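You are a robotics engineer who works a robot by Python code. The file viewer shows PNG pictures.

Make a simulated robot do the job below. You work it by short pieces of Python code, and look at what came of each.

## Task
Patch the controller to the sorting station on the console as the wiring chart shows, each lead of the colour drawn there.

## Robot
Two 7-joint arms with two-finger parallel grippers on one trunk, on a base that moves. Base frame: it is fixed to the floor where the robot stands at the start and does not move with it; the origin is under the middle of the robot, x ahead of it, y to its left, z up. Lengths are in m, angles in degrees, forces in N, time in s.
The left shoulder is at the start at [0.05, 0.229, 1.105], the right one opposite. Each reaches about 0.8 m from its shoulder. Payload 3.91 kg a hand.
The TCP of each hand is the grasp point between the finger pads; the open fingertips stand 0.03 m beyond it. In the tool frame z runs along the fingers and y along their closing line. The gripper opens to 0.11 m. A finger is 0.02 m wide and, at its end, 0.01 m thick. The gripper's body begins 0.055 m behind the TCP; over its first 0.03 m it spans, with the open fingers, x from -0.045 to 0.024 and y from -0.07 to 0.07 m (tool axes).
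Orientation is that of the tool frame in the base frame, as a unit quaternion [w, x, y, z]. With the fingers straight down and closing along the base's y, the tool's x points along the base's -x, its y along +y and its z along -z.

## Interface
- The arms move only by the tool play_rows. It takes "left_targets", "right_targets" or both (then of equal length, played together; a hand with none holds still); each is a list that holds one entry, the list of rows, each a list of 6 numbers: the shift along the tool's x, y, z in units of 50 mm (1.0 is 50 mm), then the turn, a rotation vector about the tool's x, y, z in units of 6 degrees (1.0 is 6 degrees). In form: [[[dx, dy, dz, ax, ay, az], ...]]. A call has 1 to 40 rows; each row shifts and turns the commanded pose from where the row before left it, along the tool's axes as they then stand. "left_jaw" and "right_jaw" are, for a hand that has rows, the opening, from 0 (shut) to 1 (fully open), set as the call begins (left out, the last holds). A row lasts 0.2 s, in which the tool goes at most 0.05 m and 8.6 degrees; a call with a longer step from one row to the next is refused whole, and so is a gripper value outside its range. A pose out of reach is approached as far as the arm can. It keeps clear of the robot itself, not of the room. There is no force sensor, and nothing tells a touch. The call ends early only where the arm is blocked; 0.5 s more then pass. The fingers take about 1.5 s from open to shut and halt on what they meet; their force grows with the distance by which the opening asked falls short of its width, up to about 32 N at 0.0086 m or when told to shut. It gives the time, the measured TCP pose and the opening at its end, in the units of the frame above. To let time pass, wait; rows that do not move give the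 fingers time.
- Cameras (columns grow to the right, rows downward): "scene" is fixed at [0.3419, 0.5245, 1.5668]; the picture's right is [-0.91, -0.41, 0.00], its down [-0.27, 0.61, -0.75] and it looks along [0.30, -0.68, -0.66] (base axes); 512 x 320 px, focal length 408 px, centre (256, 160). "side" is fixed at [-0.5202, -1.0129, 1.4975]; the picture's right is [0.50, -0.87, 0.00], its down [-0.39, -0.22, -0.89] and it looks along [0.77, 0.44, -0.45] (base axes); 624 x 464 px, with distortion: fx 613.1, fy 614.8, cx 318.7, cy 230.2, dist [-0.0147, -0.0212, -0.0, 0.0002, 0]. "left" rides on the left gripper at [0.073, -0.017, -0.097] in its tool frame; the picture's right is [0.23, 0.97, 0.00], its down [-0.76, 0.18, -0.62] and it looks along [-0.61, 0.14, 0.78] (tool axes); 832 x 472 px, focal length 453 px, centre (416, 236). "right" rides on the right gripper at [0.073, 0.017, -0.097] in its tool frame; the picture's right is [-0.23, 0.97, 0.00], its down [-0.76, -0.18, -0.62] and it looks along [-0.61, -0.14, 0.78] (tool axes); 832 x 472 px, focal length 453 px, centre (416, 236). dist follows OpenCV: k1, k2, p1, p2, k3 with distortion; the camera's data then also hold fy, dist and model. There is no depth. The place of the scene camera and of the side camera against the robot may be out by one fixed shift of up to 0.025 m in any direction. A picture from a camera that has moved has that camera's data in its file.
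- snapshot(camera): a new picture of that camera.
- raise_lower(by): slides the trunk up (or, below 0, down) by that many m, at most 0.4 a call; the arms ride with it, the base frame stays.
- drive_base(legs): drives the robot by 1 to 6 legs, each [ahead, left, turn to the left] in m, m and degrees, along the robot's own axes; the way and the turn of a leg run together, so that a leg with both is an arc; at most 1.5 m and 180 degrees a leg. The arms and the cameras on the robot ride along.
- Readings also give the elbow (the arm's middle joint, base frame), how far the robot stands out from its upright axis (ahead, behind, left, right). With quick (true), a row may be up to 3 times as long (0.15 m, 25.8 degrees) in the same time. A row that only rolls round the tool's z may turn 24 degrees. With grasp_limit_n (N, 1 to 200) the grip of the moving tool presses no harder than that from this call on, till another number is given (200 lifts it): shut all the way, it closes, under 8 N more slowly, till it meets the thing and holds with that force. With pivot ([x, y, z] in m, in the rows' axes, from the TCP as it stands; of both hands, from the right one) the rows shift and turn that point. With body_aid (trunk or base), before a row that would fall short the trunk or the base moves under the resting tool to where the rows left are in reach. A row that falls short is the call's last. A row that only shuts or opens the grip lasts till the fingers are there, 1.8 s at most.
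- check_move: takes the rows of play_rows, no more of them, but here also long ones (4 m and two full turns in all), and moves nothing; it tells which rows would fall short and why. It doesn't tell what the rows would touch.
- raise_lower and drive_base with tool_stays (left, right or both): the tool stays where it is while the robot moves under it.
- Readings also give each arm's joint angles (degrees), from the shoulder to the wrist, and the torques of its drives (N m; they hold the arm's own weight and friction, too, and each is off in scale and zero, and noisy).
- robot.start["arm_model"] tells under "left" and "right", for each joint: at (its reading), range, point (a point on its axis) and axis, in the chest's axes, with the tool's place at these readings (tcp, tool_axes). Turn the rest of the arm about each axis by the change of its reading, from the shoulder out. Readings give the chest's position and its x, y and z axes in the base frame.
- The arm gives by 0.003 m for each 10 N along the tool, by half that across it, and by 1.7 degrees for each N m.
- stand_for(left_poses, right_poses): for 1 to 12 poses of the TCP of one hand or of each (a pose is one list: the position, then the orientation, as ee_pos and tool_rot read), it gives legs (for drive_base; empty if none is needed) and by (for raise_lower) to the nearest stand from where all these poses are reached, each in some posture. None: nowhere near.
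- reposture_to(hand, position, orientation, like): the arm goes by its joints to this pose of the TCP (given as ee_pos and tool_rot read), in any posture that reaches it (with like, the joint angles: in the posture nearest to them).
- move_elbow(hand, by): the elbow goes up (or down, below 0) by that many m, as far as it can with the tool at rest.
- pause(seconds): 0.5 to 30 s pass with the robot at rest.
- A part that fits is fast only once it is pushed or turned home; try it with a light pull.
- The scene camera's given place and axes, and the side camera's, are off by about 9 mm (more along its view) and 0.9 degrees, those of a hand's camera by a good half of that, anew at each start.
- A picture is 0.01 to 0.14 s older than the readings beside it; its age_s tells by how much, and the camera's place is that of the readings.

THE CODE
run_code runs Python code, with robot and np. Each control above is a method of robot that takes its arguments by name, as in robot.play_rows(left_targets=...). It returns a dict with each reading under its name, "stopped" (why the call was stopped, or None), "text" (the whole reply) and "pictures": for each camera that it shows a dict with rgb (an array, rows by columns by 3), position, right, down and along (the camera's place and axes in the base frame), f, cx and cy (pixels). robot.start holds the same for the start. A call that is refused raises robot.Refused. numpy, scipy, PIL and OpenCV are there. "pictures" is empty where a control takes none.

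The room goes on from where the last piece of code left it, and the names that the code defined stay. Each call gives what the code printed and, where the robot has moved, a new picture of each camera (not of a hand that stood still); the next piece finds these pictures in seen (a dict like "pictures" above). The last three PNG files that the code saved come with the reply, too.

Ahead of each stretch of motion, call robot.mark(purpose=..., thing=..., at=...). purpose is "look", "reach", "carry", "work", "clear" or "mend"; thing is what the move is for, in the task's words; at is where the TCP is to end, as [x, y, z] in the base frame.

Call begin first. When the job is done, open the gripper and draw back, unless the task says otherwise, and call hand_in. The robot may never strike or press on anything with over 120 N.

Request:
begin()

```text
The code runs in /workdir/runs/start0.
clock: 0.0
left_ee_pos: [0.3972, 0.1233, 1.0955]
left_tool_rot: [0.0, -0.001, 1.0, 0.001]
left_width: 0.1102
left_joint angles: [109.7, 35.6, -80.4, 104.4, -68.6, 105.7, -106.7]
left_joint torques: [12.95, -1.0, 3.64, -1.34, 0.01, -0.1, -0.17]
left_elbow: [0.2973, 0.3954, 1.1974]
right_ee_pos: [0.3891, -0.2755, 1.0931]
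right_tool_rot: [0.001, 0.0, 1.0, 0.001]
right_width: 0.11
right_joint angles: [-19.6, 134.6, 33.0, 109.3, -48.8, 82.0, -143.0]
right_joint torques: [8.66, 4.86, 4.3, -3.14, 0.03, 0.02, -0.01]
right_elbow: [0.1404, -0.4401, 1.3127]
trunk travel left (down, up): [-0.325, 0.178]
robot x, y, heading: [0.0004, 0.0014, -0.1]
stands out: [0.443, 0.295, 0.456, 0.517]
chest position: [-0.0, 0.001, 1.1042]
chest axes: [[1.0, 0.0, 0.0], [0.0, 1.0, 0.0], [0.0, 0.0, 1.0]]
at 0 s; pictures: scene, right, left, side
```

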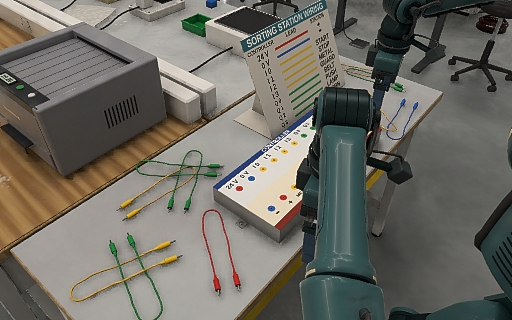

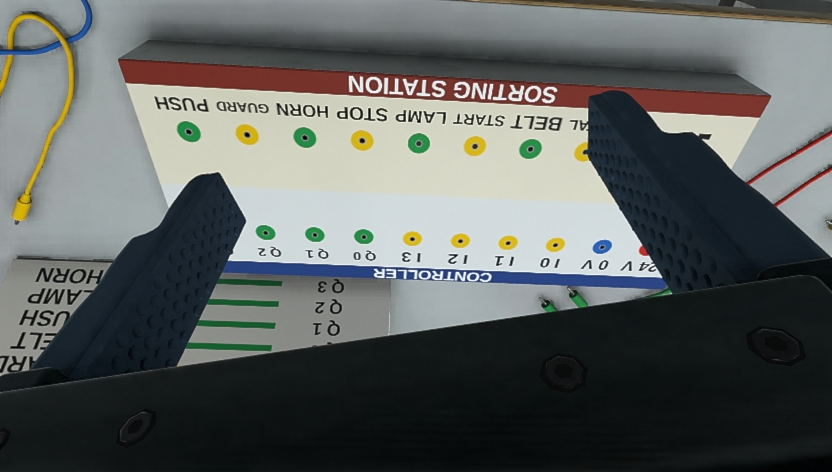

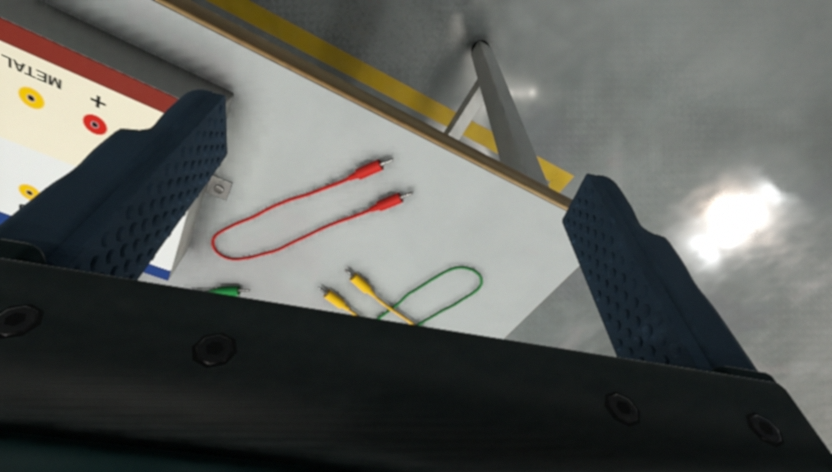

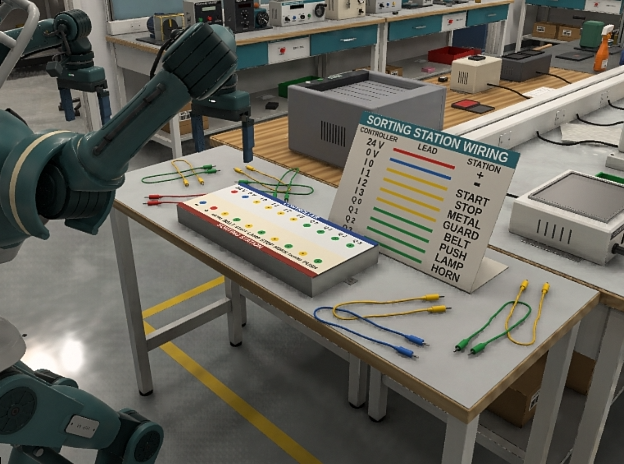

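```python
import cv2, os
from PIL import Image
S=robot.start
print(S.keys())
print(S['text'])
for k,p in S['pictures'].items():
    print(k,{a:(b if a!='rgb' else b.shape) for a,b in p.items()})
def crop(p,box,s,name):
    im=Image.fromarray(p['rgb'] if isinstance(p,dict) else p).crop(box)
    im=im.resize((im.width*s,im.height*s),Image.LANCZOS); im.save(name)
P0=S['pictures']
crop(P0['side'],(320,100,540,300),5,'a.png')
crop(P0['scene'],(220,0,450,160),5,'b.png')
crop(P0['side'],(130,140,400,310),5,'c.png')
print(S['arm_model'])
print([m for m in dir(robot) if not m.startswith('_')])
```

```text
dict_keys(['stopped', 'text', 'clock', 'left_ee_pos', 'left_tool_rot', 'left_width', 'left_joint angles', 'left_joint torques', 'left_elbow', 'right_ee_pos', 'right_tool_rot', 'right_width', 'right_joint angles', 'right_joint torques', 'right_elbow', 'trunk travel left (down, up)', 'robot x, y, heading', 'stands out', 'chest position', 'chest axes', 'pictures', 'arm_model'])
clock: 0.0
left_ee_pos: [0.3972, 0.1233, 1.0955]
left_tool_rot: [0.0, -0.001, 1.0, 0.001]
left_width: 0.1102
left_joint angles: [109.7, 35.6, -80.4, 104.4, -68.6, 105.7, -106.7]
left_joint torques: [12.95, -1.0, 3.64, -1.34, 0.01, -0.1, -0.17]
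left_elbow: [0.2973, 0.3954, 1.1974]
right_ee_pos: [0.3891, -0.2755, 1.0931]
right_tool_rot: [0.001, 0.0, 1.0, 0.001]
right_width: 0.11
right_joint angles: [-19.6, 134.6, 33.0, 109.3, -48.8, 82.0, -143.0]
right_joint torques: [8.66, 4.86, 4.3, -3.14, 0.03, 0.02, -0.01]
right_elbow: [0.1404, -0.4401, 1.3127]
trunk travel left (down, up): [-0.325, 0.178]
robot x, y, heading: [0.0004, 0.0014, -0.1]
stands out: [0.443, 0.295, 0.456, 0.517]
chest position: [-0.0, 0.001, 1.1042]
chest axes: [[1.0, 0.0, 0.0], [0.0, 1.0, 0.0], [0.0, 0.0, 1.0]]
scene {'position': array([0.3419, 0.5245, 1.5668]), 'right': array([-0.9129, -0.4081,  0.    ]), 'down': array([-0.2712,  0.6066, -0.7473]), 'along': array([ 0.305 , -0.6823, -0.6645]), 'f': 407.5, 'cx': 256.0, 'cy': 160.0, 'age_s': 0.021, 'rgb': (320, 512, 3)}
right {'position': array([ 0.317 , -0.2584,  1.1896]), 'right': array([ 2.265e-01,  9.740e-01, -3.000e-04]), 'down': array([ 0.762 , -0.1771,  0.6229]), 'along': array([ 0.6066, -0.1413, -0.7823]), 'f': 452.8, 'cx': 416.0, 'cy': 236.0, 'age_s': 0.03, 'rgb': (472, 832, 3)}
left {'position': array([0.3252, 0.1069, 1.1905]), 'right': array([-0.2298,  0.9733, -0.0013]), 'down': array([0.7605, 0.1805, 0.6238]), 'along': array([ 0.6073,  0.1423, -0.7816]), 'f': 452.8, 'cx': 416.0, 'cy': 236.0, 'age_s': 0.018, 'rgb': (472, 832, 3)}
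side {'position': array([-0.5202, -1.0129,  1.4975]), 'right': array([ 0.497 , -0.8677,  0.    ]), 'down': array([-0.3904, -0.2236, -0.8931]), 'along': array([ 0.7749,  0.4439, -0.4499]), 'f': 613.1, 'cx': 318.7, 'cy': 230.2, 'fy': 614.8, 'dist': array([-0.0147, -0.0212, -0.    ,  0.0002,  0.    ]), 'model': 'radial', 'age_s': 0.04, 'rgb': (464, 624, 3)}
{'left': {'at': [109.66, 35.58, -80.45, 104.43, -68.58, 105.66, -106.71], 'range': [[-66.0, 170.0], [-23.0, 147.0], [-147.0, 147.0], [2.0, 144.0], [-164.0, 164.0], [-115.0, 115.0], [-172.0, 172.0]], 'point': [[0.05, 0.1646, 0.0], [0.05, 0.229, 0.0], [0.1212, 0.2831, 0.0254], [0.2971, 0.3933, 0.0918], [0.3411, 0.3121, 0.1248], [0.3979, 0.1241, 0.1799], [0.3979, 0.1241, 0.1249]], 'axis': [[0.0, -1.0, 0.0], [-0.3364, 0.0, 0.9417], [-0.7659, -0.5818, -0.2736], [0.4227, -0.135, -0.8962], [-0.2783, 0.9217, -0.2701], [0.9573, 0.2892, 0.0005], [-0.0005, 0.0001, 1.0]], 'slides': [False, False, False, False, False, False, False], 'tcp': [0.398, 0.1241, -0.0101], 'tool_axes': [[-1.0, -0.0017, -0.0005], [-0.0017, 1.0, -0.0001], [0.0005, -0.0001, -1.0]]}, 'right': {'at': [-19.65, 134.56, 33.04, 109.3, -48.83, 82.0, -142.97], 'range': [[-66.0, 170.0], [-23.0, 147.0], [-147.0, 147.0], [2.0, 144.0], [-164.0, 164.0], [-115.0, 115.0], [-172.0, 172.0]], 'point': [[0.05, -0.1646, 0.0], [0.05, -0.229, 0.0], [0.0719, -0.2953, 0.0615], [0.1415, -0.4422, 0.2065], [0.228, -0.3959, 0.2062], [0.3892, -0.2742, 0.1778], [0.3892, -0.2742, 0.1228]], 'axis': [[0.0, -1.0, 0.0], [-0.9418, 0.0, 0.3362], [0.2359, -0.7125, 0.6608], [-0.3127, 0.5882, 0.7458], [0.7904, 0.5965, -0.1391], [-0.6023, 0.7982, 0.0006], [-0.0003, 0.0005, -1.0]], 'slides': [False, False, False, False, False, False, False], 'tcp': [0.3892, -0.2741, -0.0122], 'tool_axes': [[-1.0, -0.0002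, 0.0003], [-0.0002, 1.0, 0.0005], [-0.0003, 0.0005, -1.0]]}}
['Refused', 'start']
at 0 s; pictures: a.png, b.png, c.png
```

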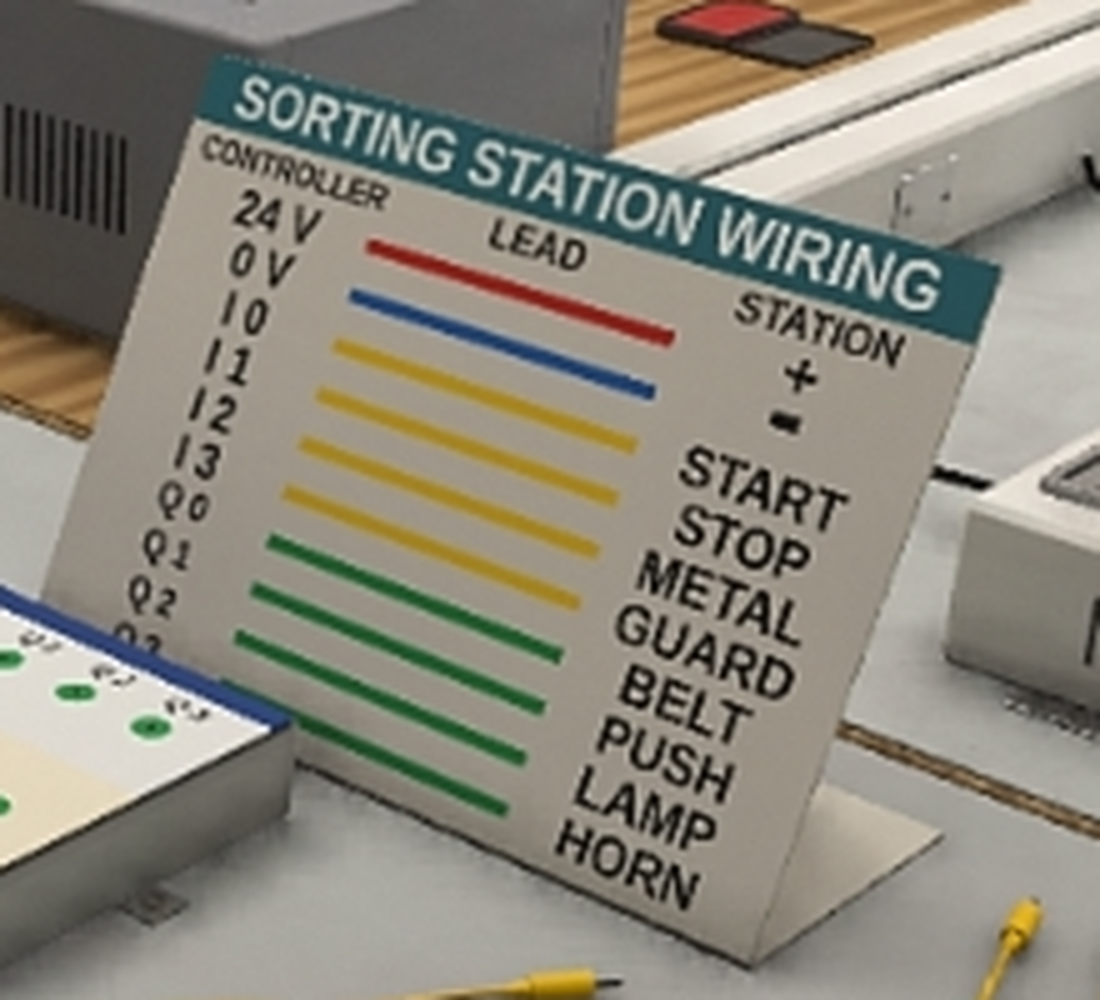

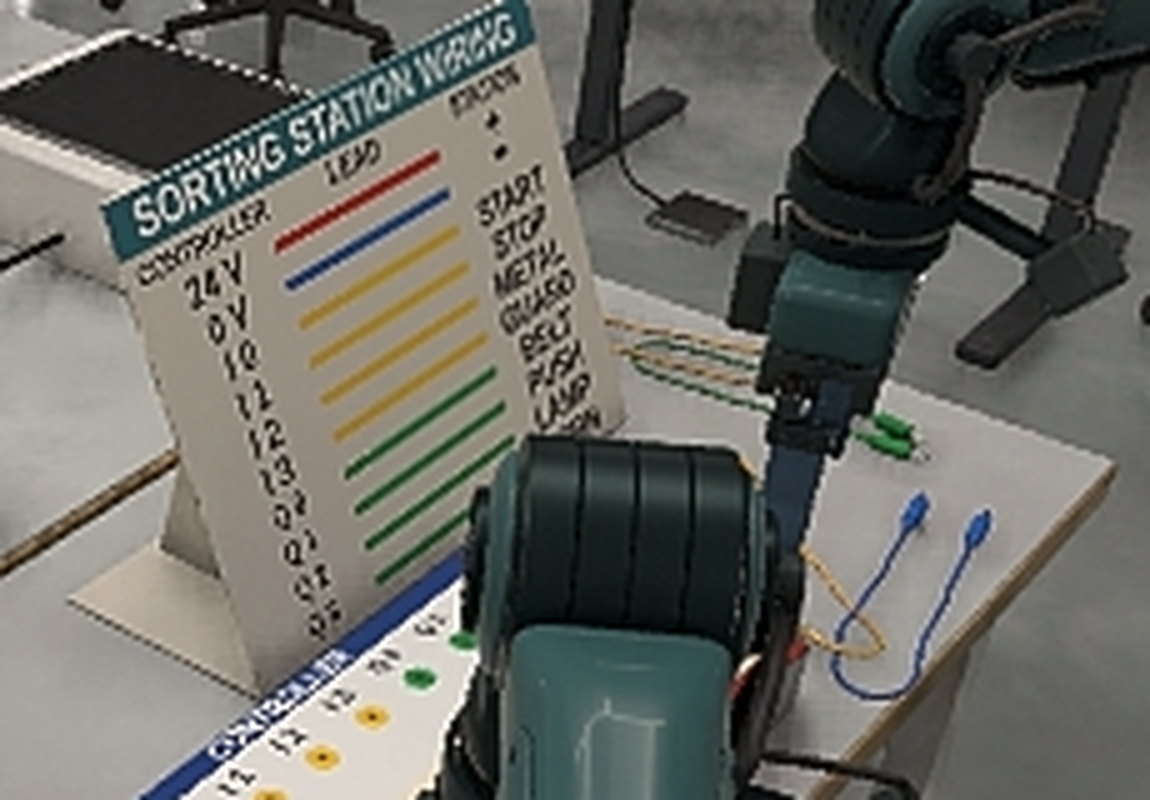

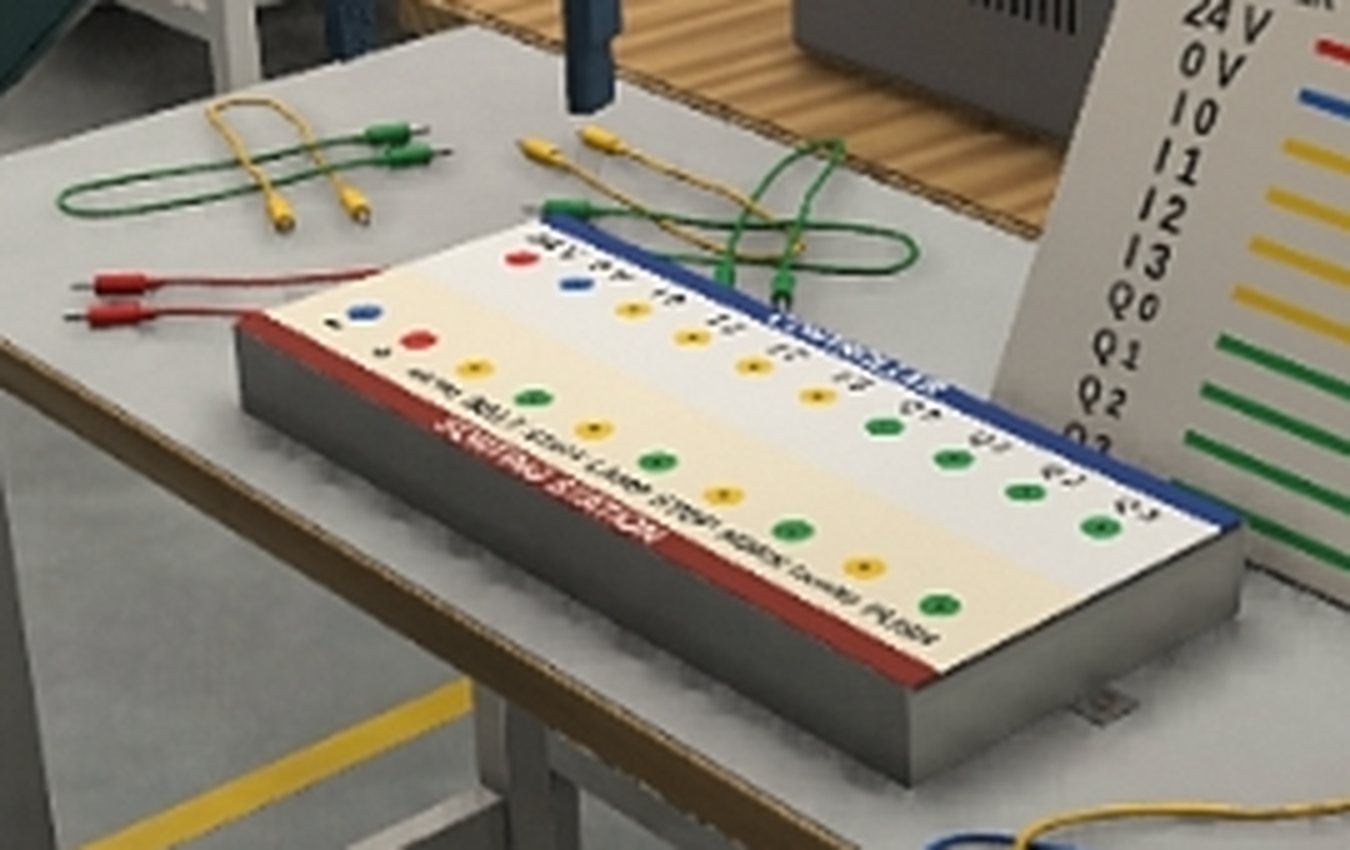

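```python
crop(P0['scene'],(50,130,320,320),5,'a.png')
crop(P0['side'],(295,260,575,380),5,'b.png')
crop(P0['left'],(0,60,500,340),3,'c.png')
```

```text
at 0 s; pictures: a.png, b.png, c.png
```

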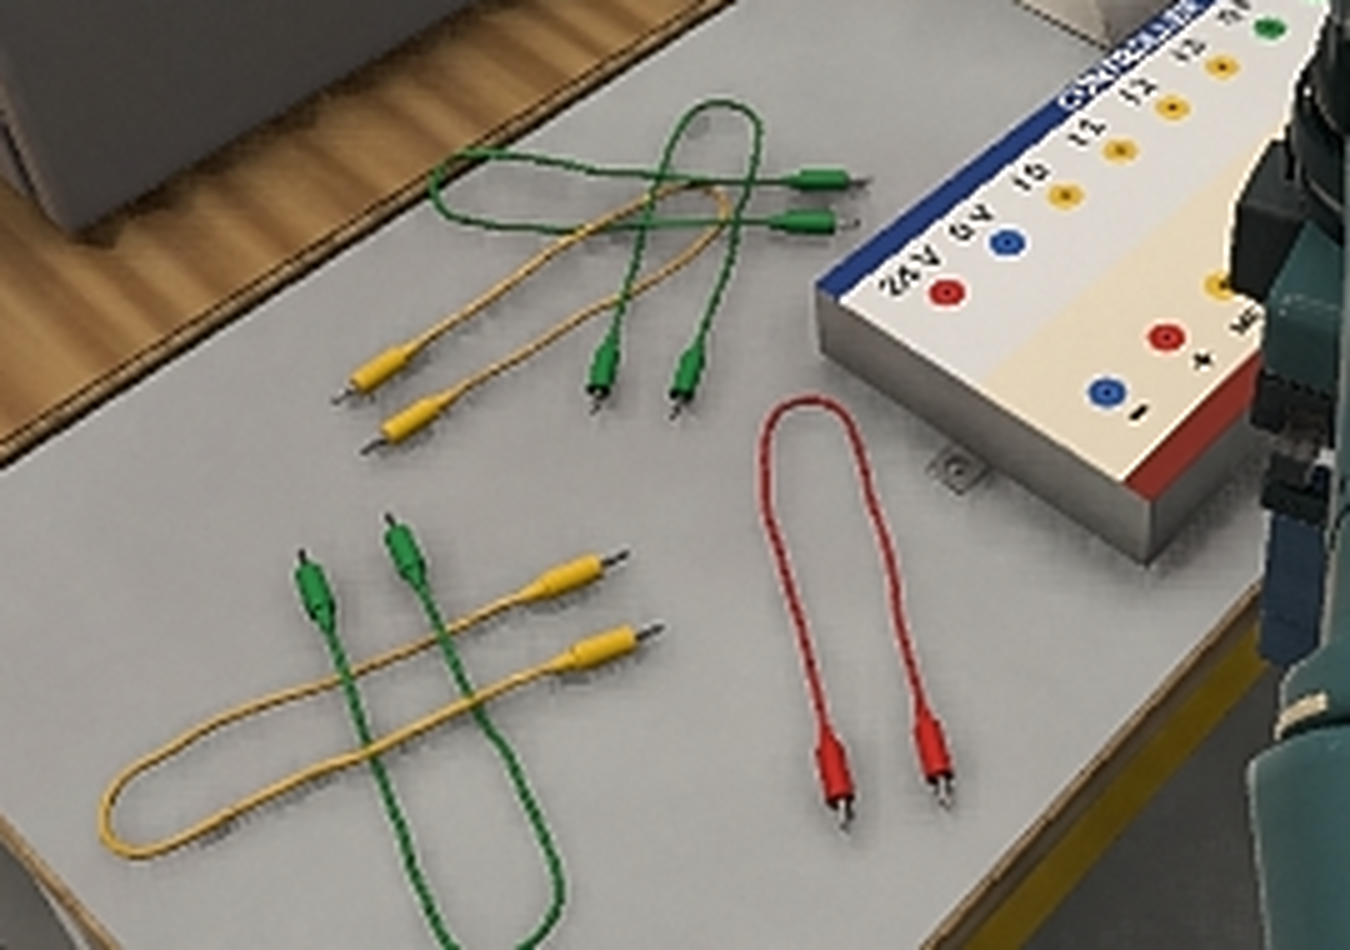

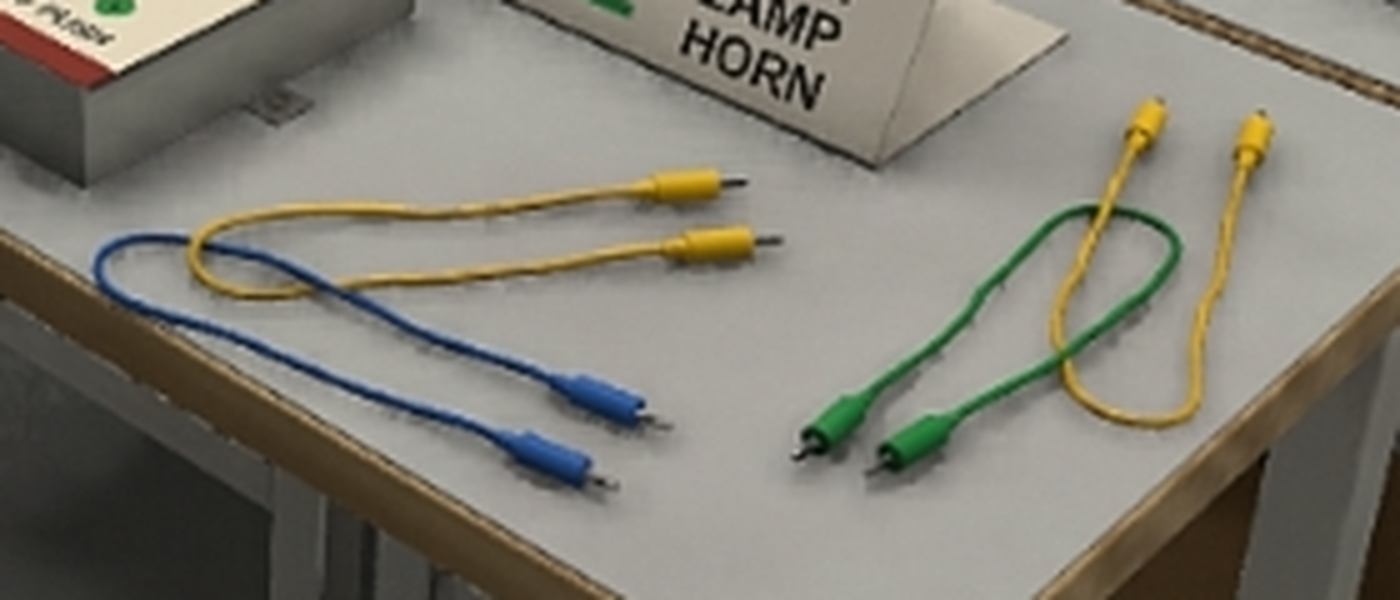

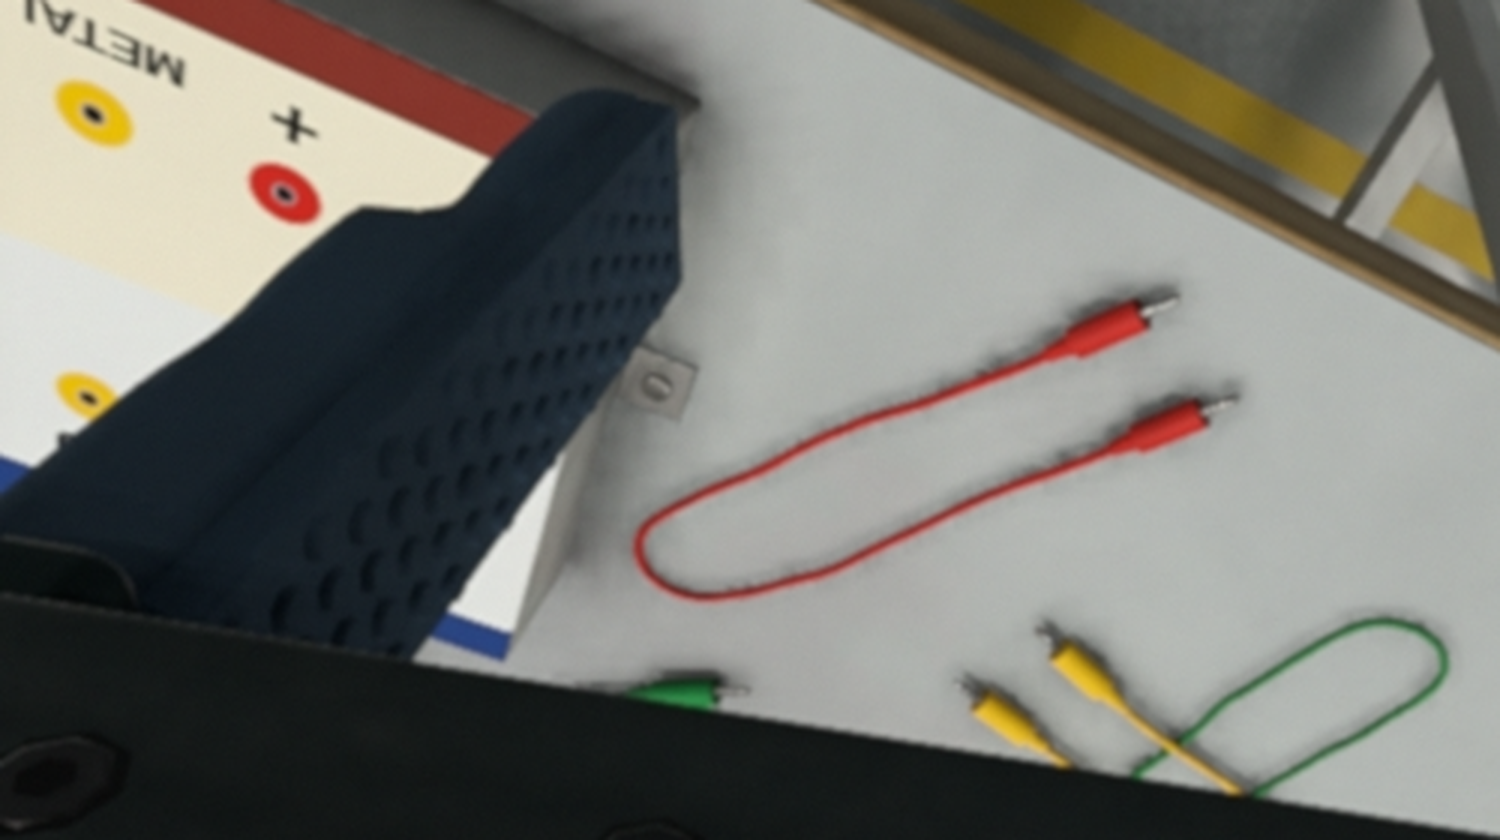

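```python
crop(P0['right'],(0,0,416,400),3,'a.png')
crop(P0['right'],(416,40,832,400),3,'b.png')
crop(P0['side'],(30,0,290,190),5,'c.png')
```

```text
at 0 s; pictures: a.png, b.png, c.png
```

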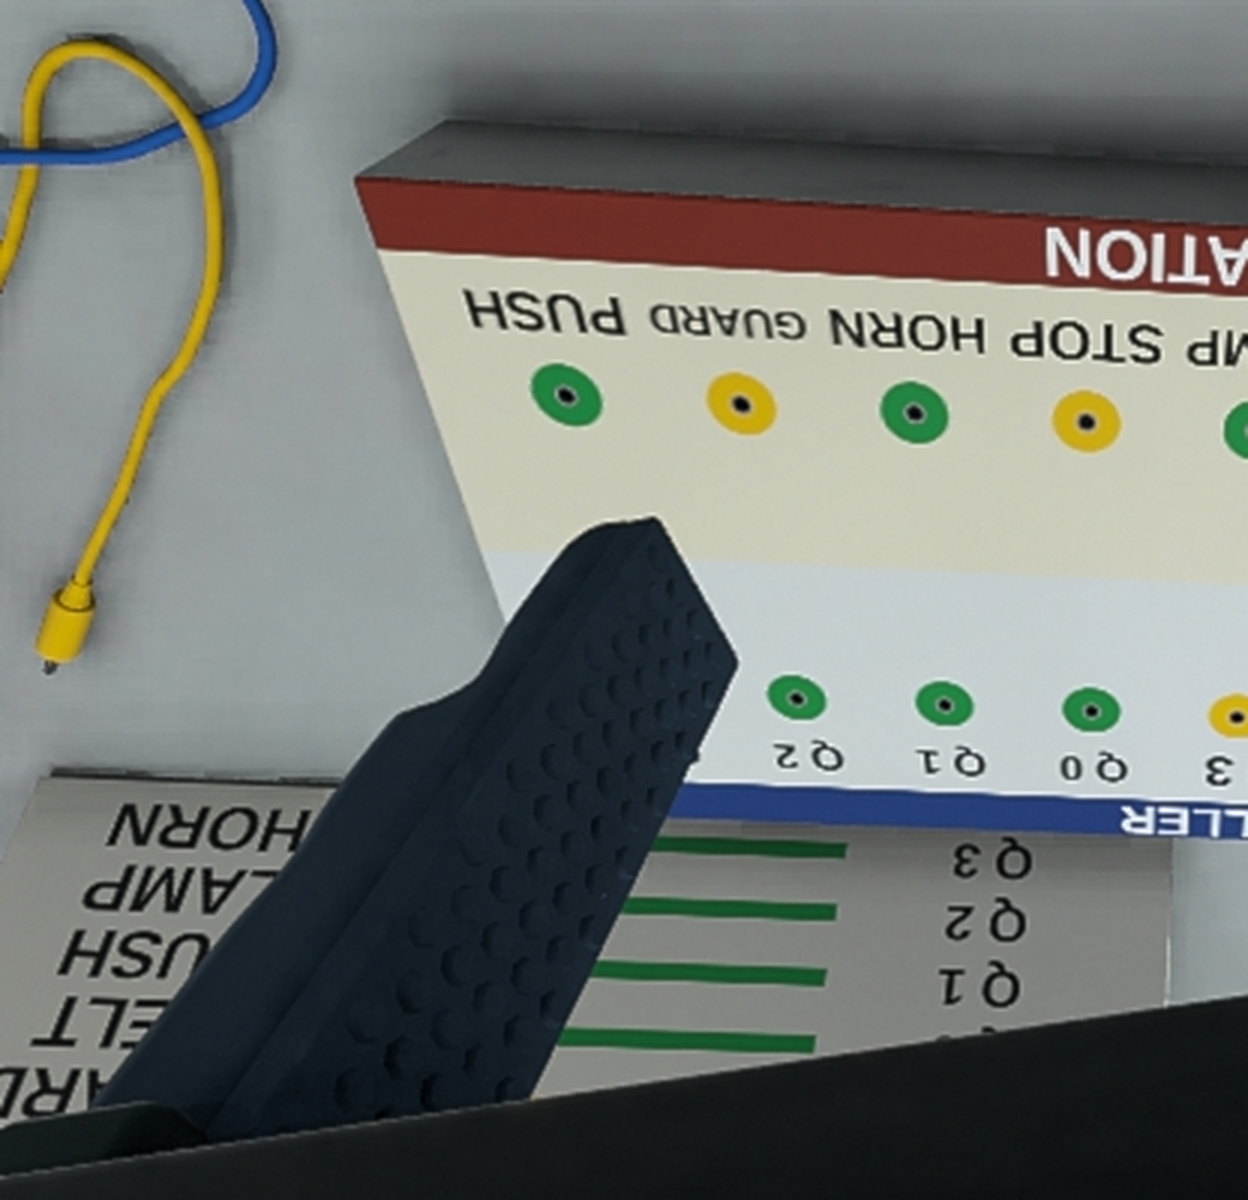

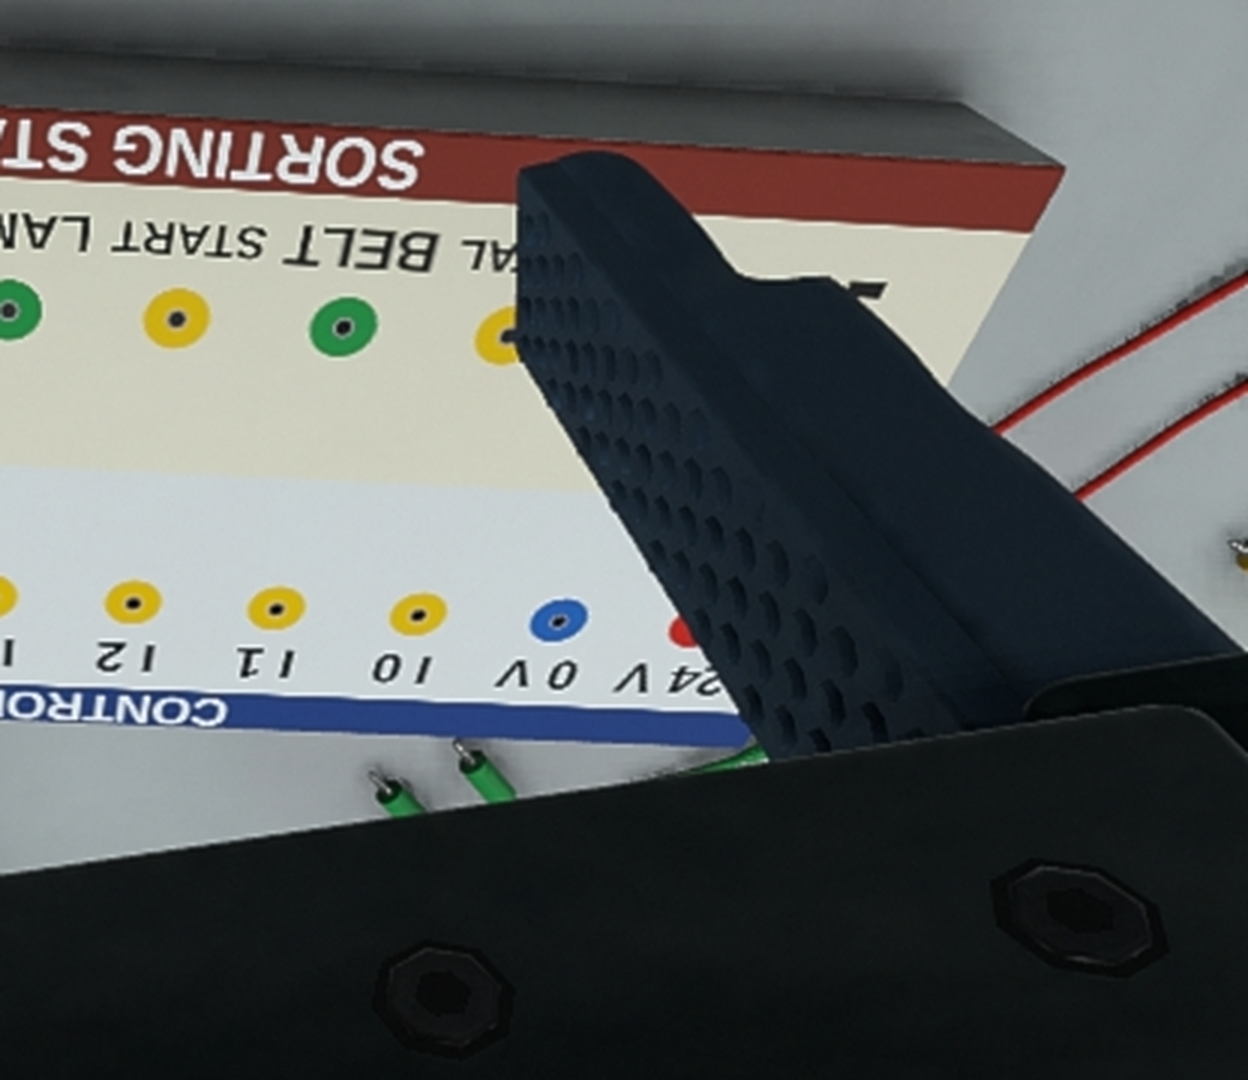

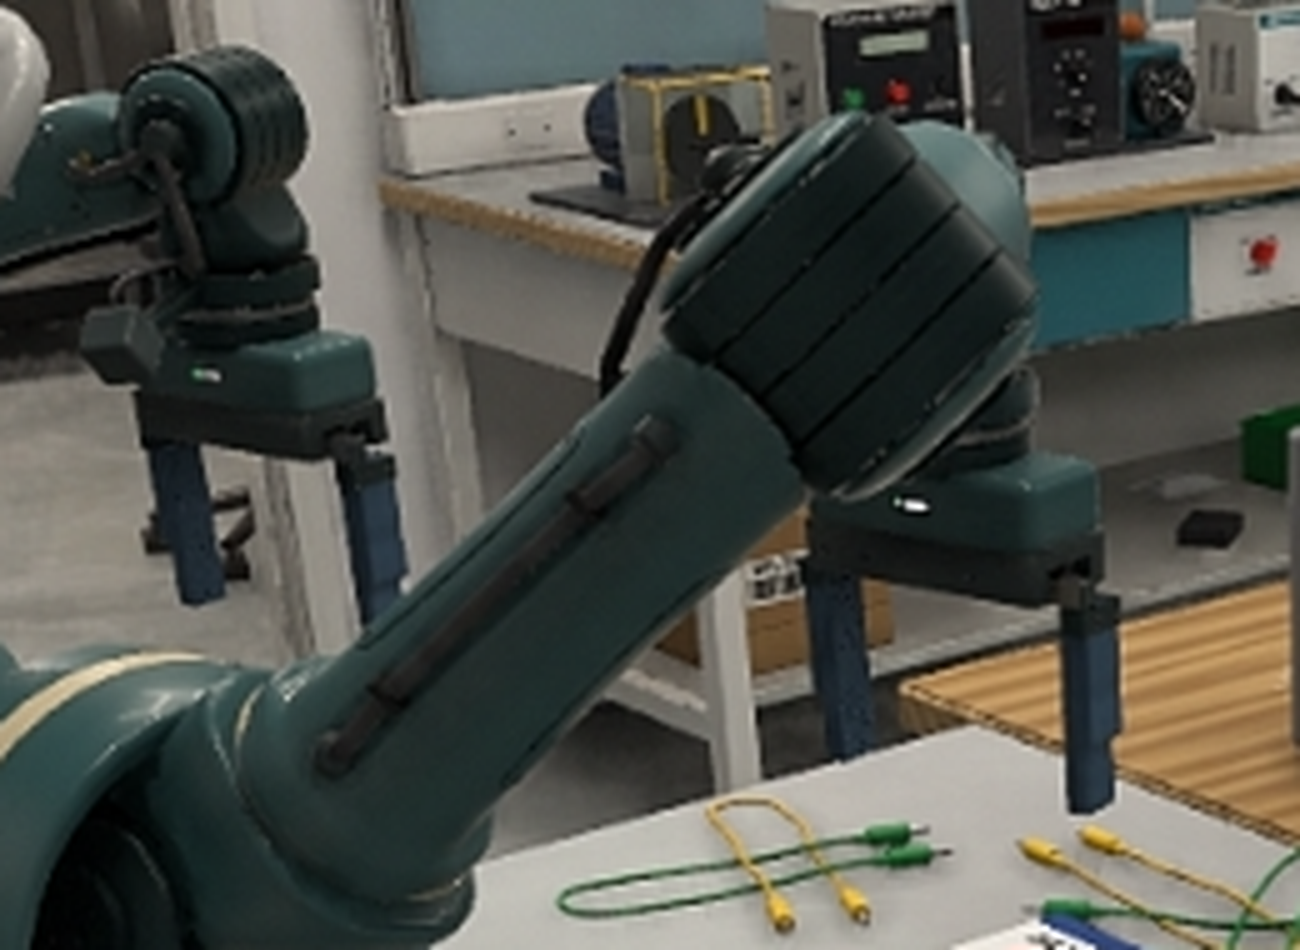

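```python
from scipy.spatial.transform import Rotation as Rot
from scipy.optimize import least_squares
import pickle, copy
np.set_printoptions(precision=4,suppress=True,linewidth=160)
def Rq(q): return Rot.from_quat([q[1],q[2],q[3],q[0]]).as_matrix()
def qR(R):
    q=Rot.from_matrix(R).as_quat(); return [float(q[3]),float(q[0]),float(q[1]),float(q[2])]
def unit(v): v=np.asarray(v,float); return v/np.linalg.norm(v)
def camR(p):
    M=np.stack([p['right'],p['down'],p['along']],1); u,s,vt=np.linalg.svd(M); return u@vt
def mkcam(p):
    return dict(t=np.array(p['position'],float),R=camR(p),f=p['f'],fy=p.get('fy',p['f']),cx=p['cx'],cy=p['cy'],dist=p.get('dist',None),rgb=p['rgb'])
def proj(c,X):
    X=np.asarray(X,float); Y=(X-c['t'])@c['R']
    x=Y[...,0]/Y[...,2]; y=Y[...,1]/Y[...,2]
    if c['dist'] is not None:
        k1,k2,p1,p2,k3=c['dist']; r2=x*x+y*y; d=1+k1*r2+k2*r2*r2+k3*r2**3
        x,y=x*d+2*p1*x*y+p2*(r2+2*x*x), y*d+p1*(r2+2*y*y)+2*p2*x*y
    return np.stack([c['f']*x+c['cx'],c['fy']*y+c['cy']],-1)
def ray(c,uv):
    x=(uv[0]-c['cx'])/c['f']; y=(uv[1]-c['cy'])/c['fy']
    if c['dist'] is not None:
        k1,k2,p1,p2,k3=c['dist']; x0,y0=x,y
        for i in range(8):
            r2=x*x+y*y; d=1+k1*r2+k2*r2*r2+k3*r2**3
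            x,y=(x0-2*p1*x*y-p2*(r2+2*x*x))/d,(y0-p1*(r2+2*y*y)-2*p2*x*y)/d
    return unit(c['R']@np.array([x,y,1.]))
def onz(c,uv,z):
    d=ray(c,uv); return c['t']+d*(z-c['t'][2])/d[2]
def tri(obs):
    A=np.zeros((3,3)); b=np.zeros(3)
    for c,uv in obs:
        d=ray(c,uv); M=np.eye(3)-np.outer(d,d); A+=M; b+=M@c['t']
    X=np.linalg.solve(A,b); return X,[proj(c,X)-uv for c,uv in obs]
def blobs(rgb,minA=12):
    # coloured blobs: centre in pixel-edge coordinates (pixel i spans i..i+1)
    f=rgb.astype(float); ch=f.max(2)-f.min(2); sat=ch/np.maximum(f.max(2),1)
    m=((sat>0.45)&(ch>45)).astype(np.uint8)
    n,lab,st,cen=cv2.connectedComponentsWithStats(m)
    out=[]
    for i in range(1,n):
        if st[i,4]<minA: continue
        mm=(lab==i).astype(np.uint8)
        cs,_=cv2.findContours(mm,cv2.RETR_EXTERNAL,cv2.CHAIN_APPROX_NONE)
        ff=np.zeros_like(mm); cv2.drawContours(ff,cs,-1,1,-1)
        ys,xs=np.nonzero(ff); C=np.cov(np.stack([xs,ys])); w=np.linalg.eigvalsh(C)
        if w[0]<=0: continue
        fill=len(xs)/(4*np.pi*np.sqrt(w[0]*w[1]))
        if fill>0.93 and w[1]/w[0]<9: out.append((xs.mean()+.5,ys.mean()+.5,len(xs),f[lab==i].mean(0).round()))
    return out
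C0={k:mkcam(p) for k,p in P0.items()}
for k in C0:
    print(k)
    for b in sorted(blobs(C0[k]['rgb']),key=lambda b:b[0]): print('  %.1f %.1f %d'%b[:3],b[3])
```

```text
scene
  113.2 248.9 48 [ 43. 113.  58.]
  131.3 240.9 42 [ 43. 113.  60.]
  171.0 202.6 31 [ 41. 107.  56.]
  187.7 203.9 30 [ 41. 107.  56.]
  239.4 188.6 30 [159.  56.  51.]
  251.5 178.6 22 [ 50.  79. 132.]
  263.0 169.1 22 [203. 166.  75.]
  271.5 208.6 27 [ 52.  79. 129.]
  274.0 160.0 20 [202. 164.  78.]
  283.5 197.5 31 [160.  56.  44.]
  284.6 151.7 19 [205. 168.  78.]
  293.8 187.5 23 [192. 157.  72.]
  294.5 143.5 15 [200. 162.  74.]
  403.0 102.3 19 [ 43.  69. 116.]
  415.6 106.0 20 [ 43.  69. 115.]
right
  188.9 131.7 332 [ 37. 127.  65.]
  247.2 134.7 367 [197. 169.  35.]
  265.5 232.5 197 [ 40. 130.  70.]
  304.9 137.6 320 [ 40. 129.  67.]
  314.9 234.6 194 [ 40. 130.  70.]
  362.3 140.5 360 [200. 172.  40.]
  363.9 236.6 192 [ 41. 130.  70.]
  373.8 85.2 58 [105.  48.  42.]
  399.9 275.4 43 [ 39.  62. 113.]
  410.3 275.7 44 [ 41.  64. 116.]
  412.5 238.8 209 [200. 174.  47.]
  418.9 143.4 308 [ 42. 132.  69.]
  424.6 275.1 19 [ 37.  57. 106.]
  460.5 240.9 203 [200. 173.  47.]
  473.2 276.9 20 [ 39.  59. 107.]
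  474.9 146.2 343 [202. 175.  43.]
  508.2 242.9 202 [201. 175.  47.]
  530.5 149.0 304 [ 43. 133.  70.]
  533.0 94.0 54 [105.  49.  42.]
  549.9 308.6 59 [ 41. 110.  63.]
  555.5 244.8 199 [201. 175.  50.]
  579.5 301.4 117 [ 41. 116.  64.]
  602.3 246.8 194 [ 50.  97. 166.]
left
  28.9 191.9 202 [207. 174.  61.]
  31.4 97.9 389 [225. 188.  51.]
  95.0 124.6 329 [197.  65.  55.]
  481.6 136.4 498 [153. 129.  52.]
side
  185.3 127.0 113 [101.  76.  47.]
  200.6 180.4 24 [178. 149.  73.]
  210.0 18.6 15 [98. 33. 30.]
  213.6 208.3 18 [177.  84.  68.]
  225.0 213.6 16 [215. 182.  83.]
  239.1 171.1 28 [156. 129.  57.]
  248.5 226.4 19 [211. 179.  81.]
  250.5 59.8 200 [36. 77. 82.]
  250.7 168.5 29 [159. 130.  55.]
  256.5 5.0 16 [116.  71.  46.]
  274.6 239.4 20 [209. 176.  75.]
  282.7 50.7 19 [113.  42.  36.]
  293.7 219.4 14 [206. 177.  87.]
  302.9 253.8 27 [209. 176.  76.]
  365.0 117.8 37 [40. 81. 87.]
  463.8 343.3 49 [ 43. 111.  59.]
  474.0 20.2 44 [40. 81. 86.]
  478.0 1.4 16 [99. 75. 37.]
  568.6 33.6 236 [96. 72. 45.]
at 0 s; pictures: none, as the robot has not moved
```

```python
CT=['24V','0V','I0','I1','I2','I3','Q0','Q1','Q2','Q3']
ST=['-','+','METAL','BELT','START','LAMP','STOP','HORN','GUARD','PUSH']
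ob0={'right':{'PUSH':(188.9,131.7),'GUARD':(247.2,134.7),'HORN':(304.9,137.6),'STOP':(362.3,140.5),'LAMP':(418.9,143.4),'START':(474.9,146.2),'BELT':(530.5,149.0),
 'Q2':(265.5,232.5),'Q1':(314.9,234.6),'Q0':(363.9,236.6),'I3':(412.5,238.8),'I2':(460.5,240.9),'I1':(508.2,242.9),'I0':(555.5,244.8),'0V':(602.3,246.8)},
 'left':{'METAL':(31.2,97.9),'+':(95,124.5),'I0':(29.5,192.7)},
 'scene':{'24V':(239.4,188.6),'0V':(251.5,178.6),'I0':(263,169.1),'I1':(274,160),'I2':(284.6,151.7),'I3':(294.5,143.5),'Q0':(303.8,135.6),'-':(271.5,208.6),'+':(283.3,197.5)},
 'side':{k:(130+u/5,140+v/5) for k,(u,v) in {'24V':(521,259),'0V':(576,284),'I0':(634,310),'I1':(692,338),'I2':(754,366),'I3':(818,396),'Q0':(884,427),'Q1':(953,459),'Q2':(1025,492),'Q3':(1101,527),
   '-':(365,313),'+':(418,340),'METAL':(475,368),'BELT':(533,398),'START':(594,429),'LAMP':(657,461),'STOP':(723,495),'HORN':(792,530),'GUARD':(864,567),'PUSH':(939,605)}.items()}}
for n in CT+ST:
    o=[(C0[k],np.array(ob0[k][n])) for k in ob0 if n in ob0[k]]
    if len(o)>1:
        X,e=tri(o); print(n,X,[k for k in ob0 if n in ob0[k]],np.round(e,1).tolist())
```

```text
24V [ 0.6569 -0.0843  0.8644] ['scene', 'side'] [[0.3, 0.6], [0.4, -0.5]]
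0V [ 0.6417 -0.1366  0.8575] ['right', 'scene', 'side'] [[11.8, 8.8], [2.9, 0.6], [2.4, 3.0]]
I0 [ 0.6275 -0.1809  0.8552] ['right', 'left', 'scene', 'side'] [[11.0, 6.2], [-4.1, 8.4], [3.6, 1.3], [1.9, 4.2]]
I1 [ 0.616  -0.2253  0.8578] ['right', 'scene', 'side'] [[11.6, 9.0], [3.3, 0.3], [2.4, 3.0]]
I2 [ 0.6029 -0.2696  0.858 ] ['right', 'scene', 'side'] [[11.8, 8.9], [3.4, -0.2], [2.2, 3.2]]
I3 [ 0.59   -0.3137  0.8582] ['right', 'scene', 'side'] [[11.9, 9.1], [3.6, -0.3], [2.0, 3.1]]
Q0 [ 0.5772 -0.3577  0.8585] ['right', 'scene', 'side'] [[12.5, 9.5], [3.9, -0.4], [2.0, 3.0]]
Q1 [ 0.544  -0.4054  0.8734] ['right', 'side'] [[-1.2, 3.7], [-1.1, 1.1]]
Q2 [ 0.5326 -0.4482  0.8727] ['right', 'side'] [[-1.3, 4.0], [-1.2, 1.3]]
- [ 0.5623 -0.0573  0.8641] ['scene', 'side'] [[0.3, 0.6], [0.5, -0.4]]
+ [ 0.5437 -0.1037  0.8615] ['left', 'scene', 'side'] [[0.6, 14.6], [3.3, 1.3], [-0.2, 1.6]]
METAL [ 0.525  -0.1485  0.863 ] ['left', 'side'] [[-5.6, 7.4], [-1.8, 2.2]]
BELT [ 0.4953 -0.2111  0.88  ] ['right', 'side'] [[-0.5, 0.9], [-0.3, 0.1]]
START [ 0.485  -0.2522  0.8781] ['right', 'side'] [[-0.9, 1.7], [-0.6, 0.3]]
LAMP [ 0.4744 -0.2937  0.8766] ['right', 'side'] [[-1.1, 2.4], [-0.8, 0.4]]
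STOP [ 0.4635 -0.3357  0.8749] ['right', 'side'] [[-1.3, 3.0], [-0.9, 0.6]]
HORN [ 0.4522 -0.3782  0.8738] ['right', 'side'] [[-1.4, 3.6], [-1.1, 0.8]]
GUARD [ 0.4408 -0.4209  0.8725] ['right', 'side'] [[-1.5, 4.0], [-1.2, 0.9]]
PUSH [ 0.4291 -0.4638  0.8717] ['right', 'side'] [[-1.6, 4.5], [-1.4, 1.1]]
at 0 s; pictures: none, as the robot has not moved
```

```python
def toolpose(r,h): return np.array(r[h+'_ee_pos'],float),Rq(r[h+'_tool_rot'])
# nominal hand-camera mounts from the start
MOUNT={}
for h in('left','right'):
    p,R=toolpose(S,h); c=C0[h]
    MOUNT[h]=(R.T@(c['t']-p),R.T@c['R']); print(h,MOUNT[h])
    cc=dict(c); cc['t'],cc['R']=MOUNT[h]
    for y in(-.055,.055):
        for x in(-.01,.01): print('  ',x,y,proj(cc,[x,y,.03]))
def show(rgb,box,s,name,pts=(),grid=0,col=(255,0,255),lines=()):
    x0,y0,x1,y1=[int(v) for v in box]
    im=np.array(Image.fromarray(rgb).crop((x0,y0,x1,y1)).resize(((x1-x0)*s,(y1-y0)*s),Image.BICUBIC))
    if grid:
        for u in range((x0//grid+1)*grid,x1,grid):
            cv2.line(im,((u-x0)*s,0),((u-x0)*s,8),(255,255,0),1); cv2.putText(im,str(u),((u-x0)*s+2,20),0,.4,(255,255,0),1)
        for v in range((y0//grid+1)*grid,y1,grid):
            cv2.line(im,(0,(v-y0)*s),(8,(v-y0)*s),(255,255,0),1); cv2.putText(im,str(v),(10,(v-y0)*s+4),0,.4,(255,255,0),1)
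    for q in pts:
        if np.all(np.abs(q)<5000): cv2.drawMarker(im,(int(round((q[0]-x0)*s-.5)),int(round((q[1]-y0)*s-.5))),col,cv2.MARKER_CROSS,9,1)
    for L in lines:
        L=np.clip(np.asarray(L),-3000,3000)
        cv2.polylines(im,[np.round((L-[x0,y0])*s-.5).astype(np.int32)],False,col,1,cv2.LINE_AA)
    if name: Image.fromarray(im).save(name)
    return im
def gam(rgb,g=.55): return (255*(rgb/255.)**g).astype(np.uint8)
ims=[show(gam(P0['right']['rgb']),(180,160,280,260),6,None,grid=20),show(gam(P0['right']['rgb']),(560,80,660,180),6,None,grid=20),
     show(gam(P0['left']['rgb']),(160,80,260,180),6,None,grid=20),show(gam(P0['left']['rgb']),(540,160,640,260),6,None,grid=20)]
Image.fromarray(np.vstack([np.hstack(ims[:2]),np.hstack(ims[2:])])).save('a.png')
```

```text
left (array([ 0.072 , -0.0161, -0.095 ]), array([[ 0.2279, -0.7609, -0.6076],
       [ 0.9737,  0.1802,  0.1395],
       [ 0.0033, -0.6234,  0.7819]]))
   -0.01 -0.055 [237.041  164.1927]
   0.01 -0.055 [236.1863 104.4869]
   -0.01 0.055 [562.3584 228.1595]
   0.01 0.055 [588.7883 180.1055]
right (array([ 0.0719,  0.0173, -0.0966]), array([[-0.2265, -0.7633, -0.6051],
       [ 0.974 , -0.1758, -0.1429],
       [ 0.0027, -0.6217,  0.7832]]))
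   -0.01 -0.055 [269.3304 226.0715]
   0.01 -0.055 [243.2922 178.2179]
   -0.01 0.055 [591.699  163.8903]
   0.01 0.055 [592.2685 104.5722]
at 0 s; pictures: a.png
```

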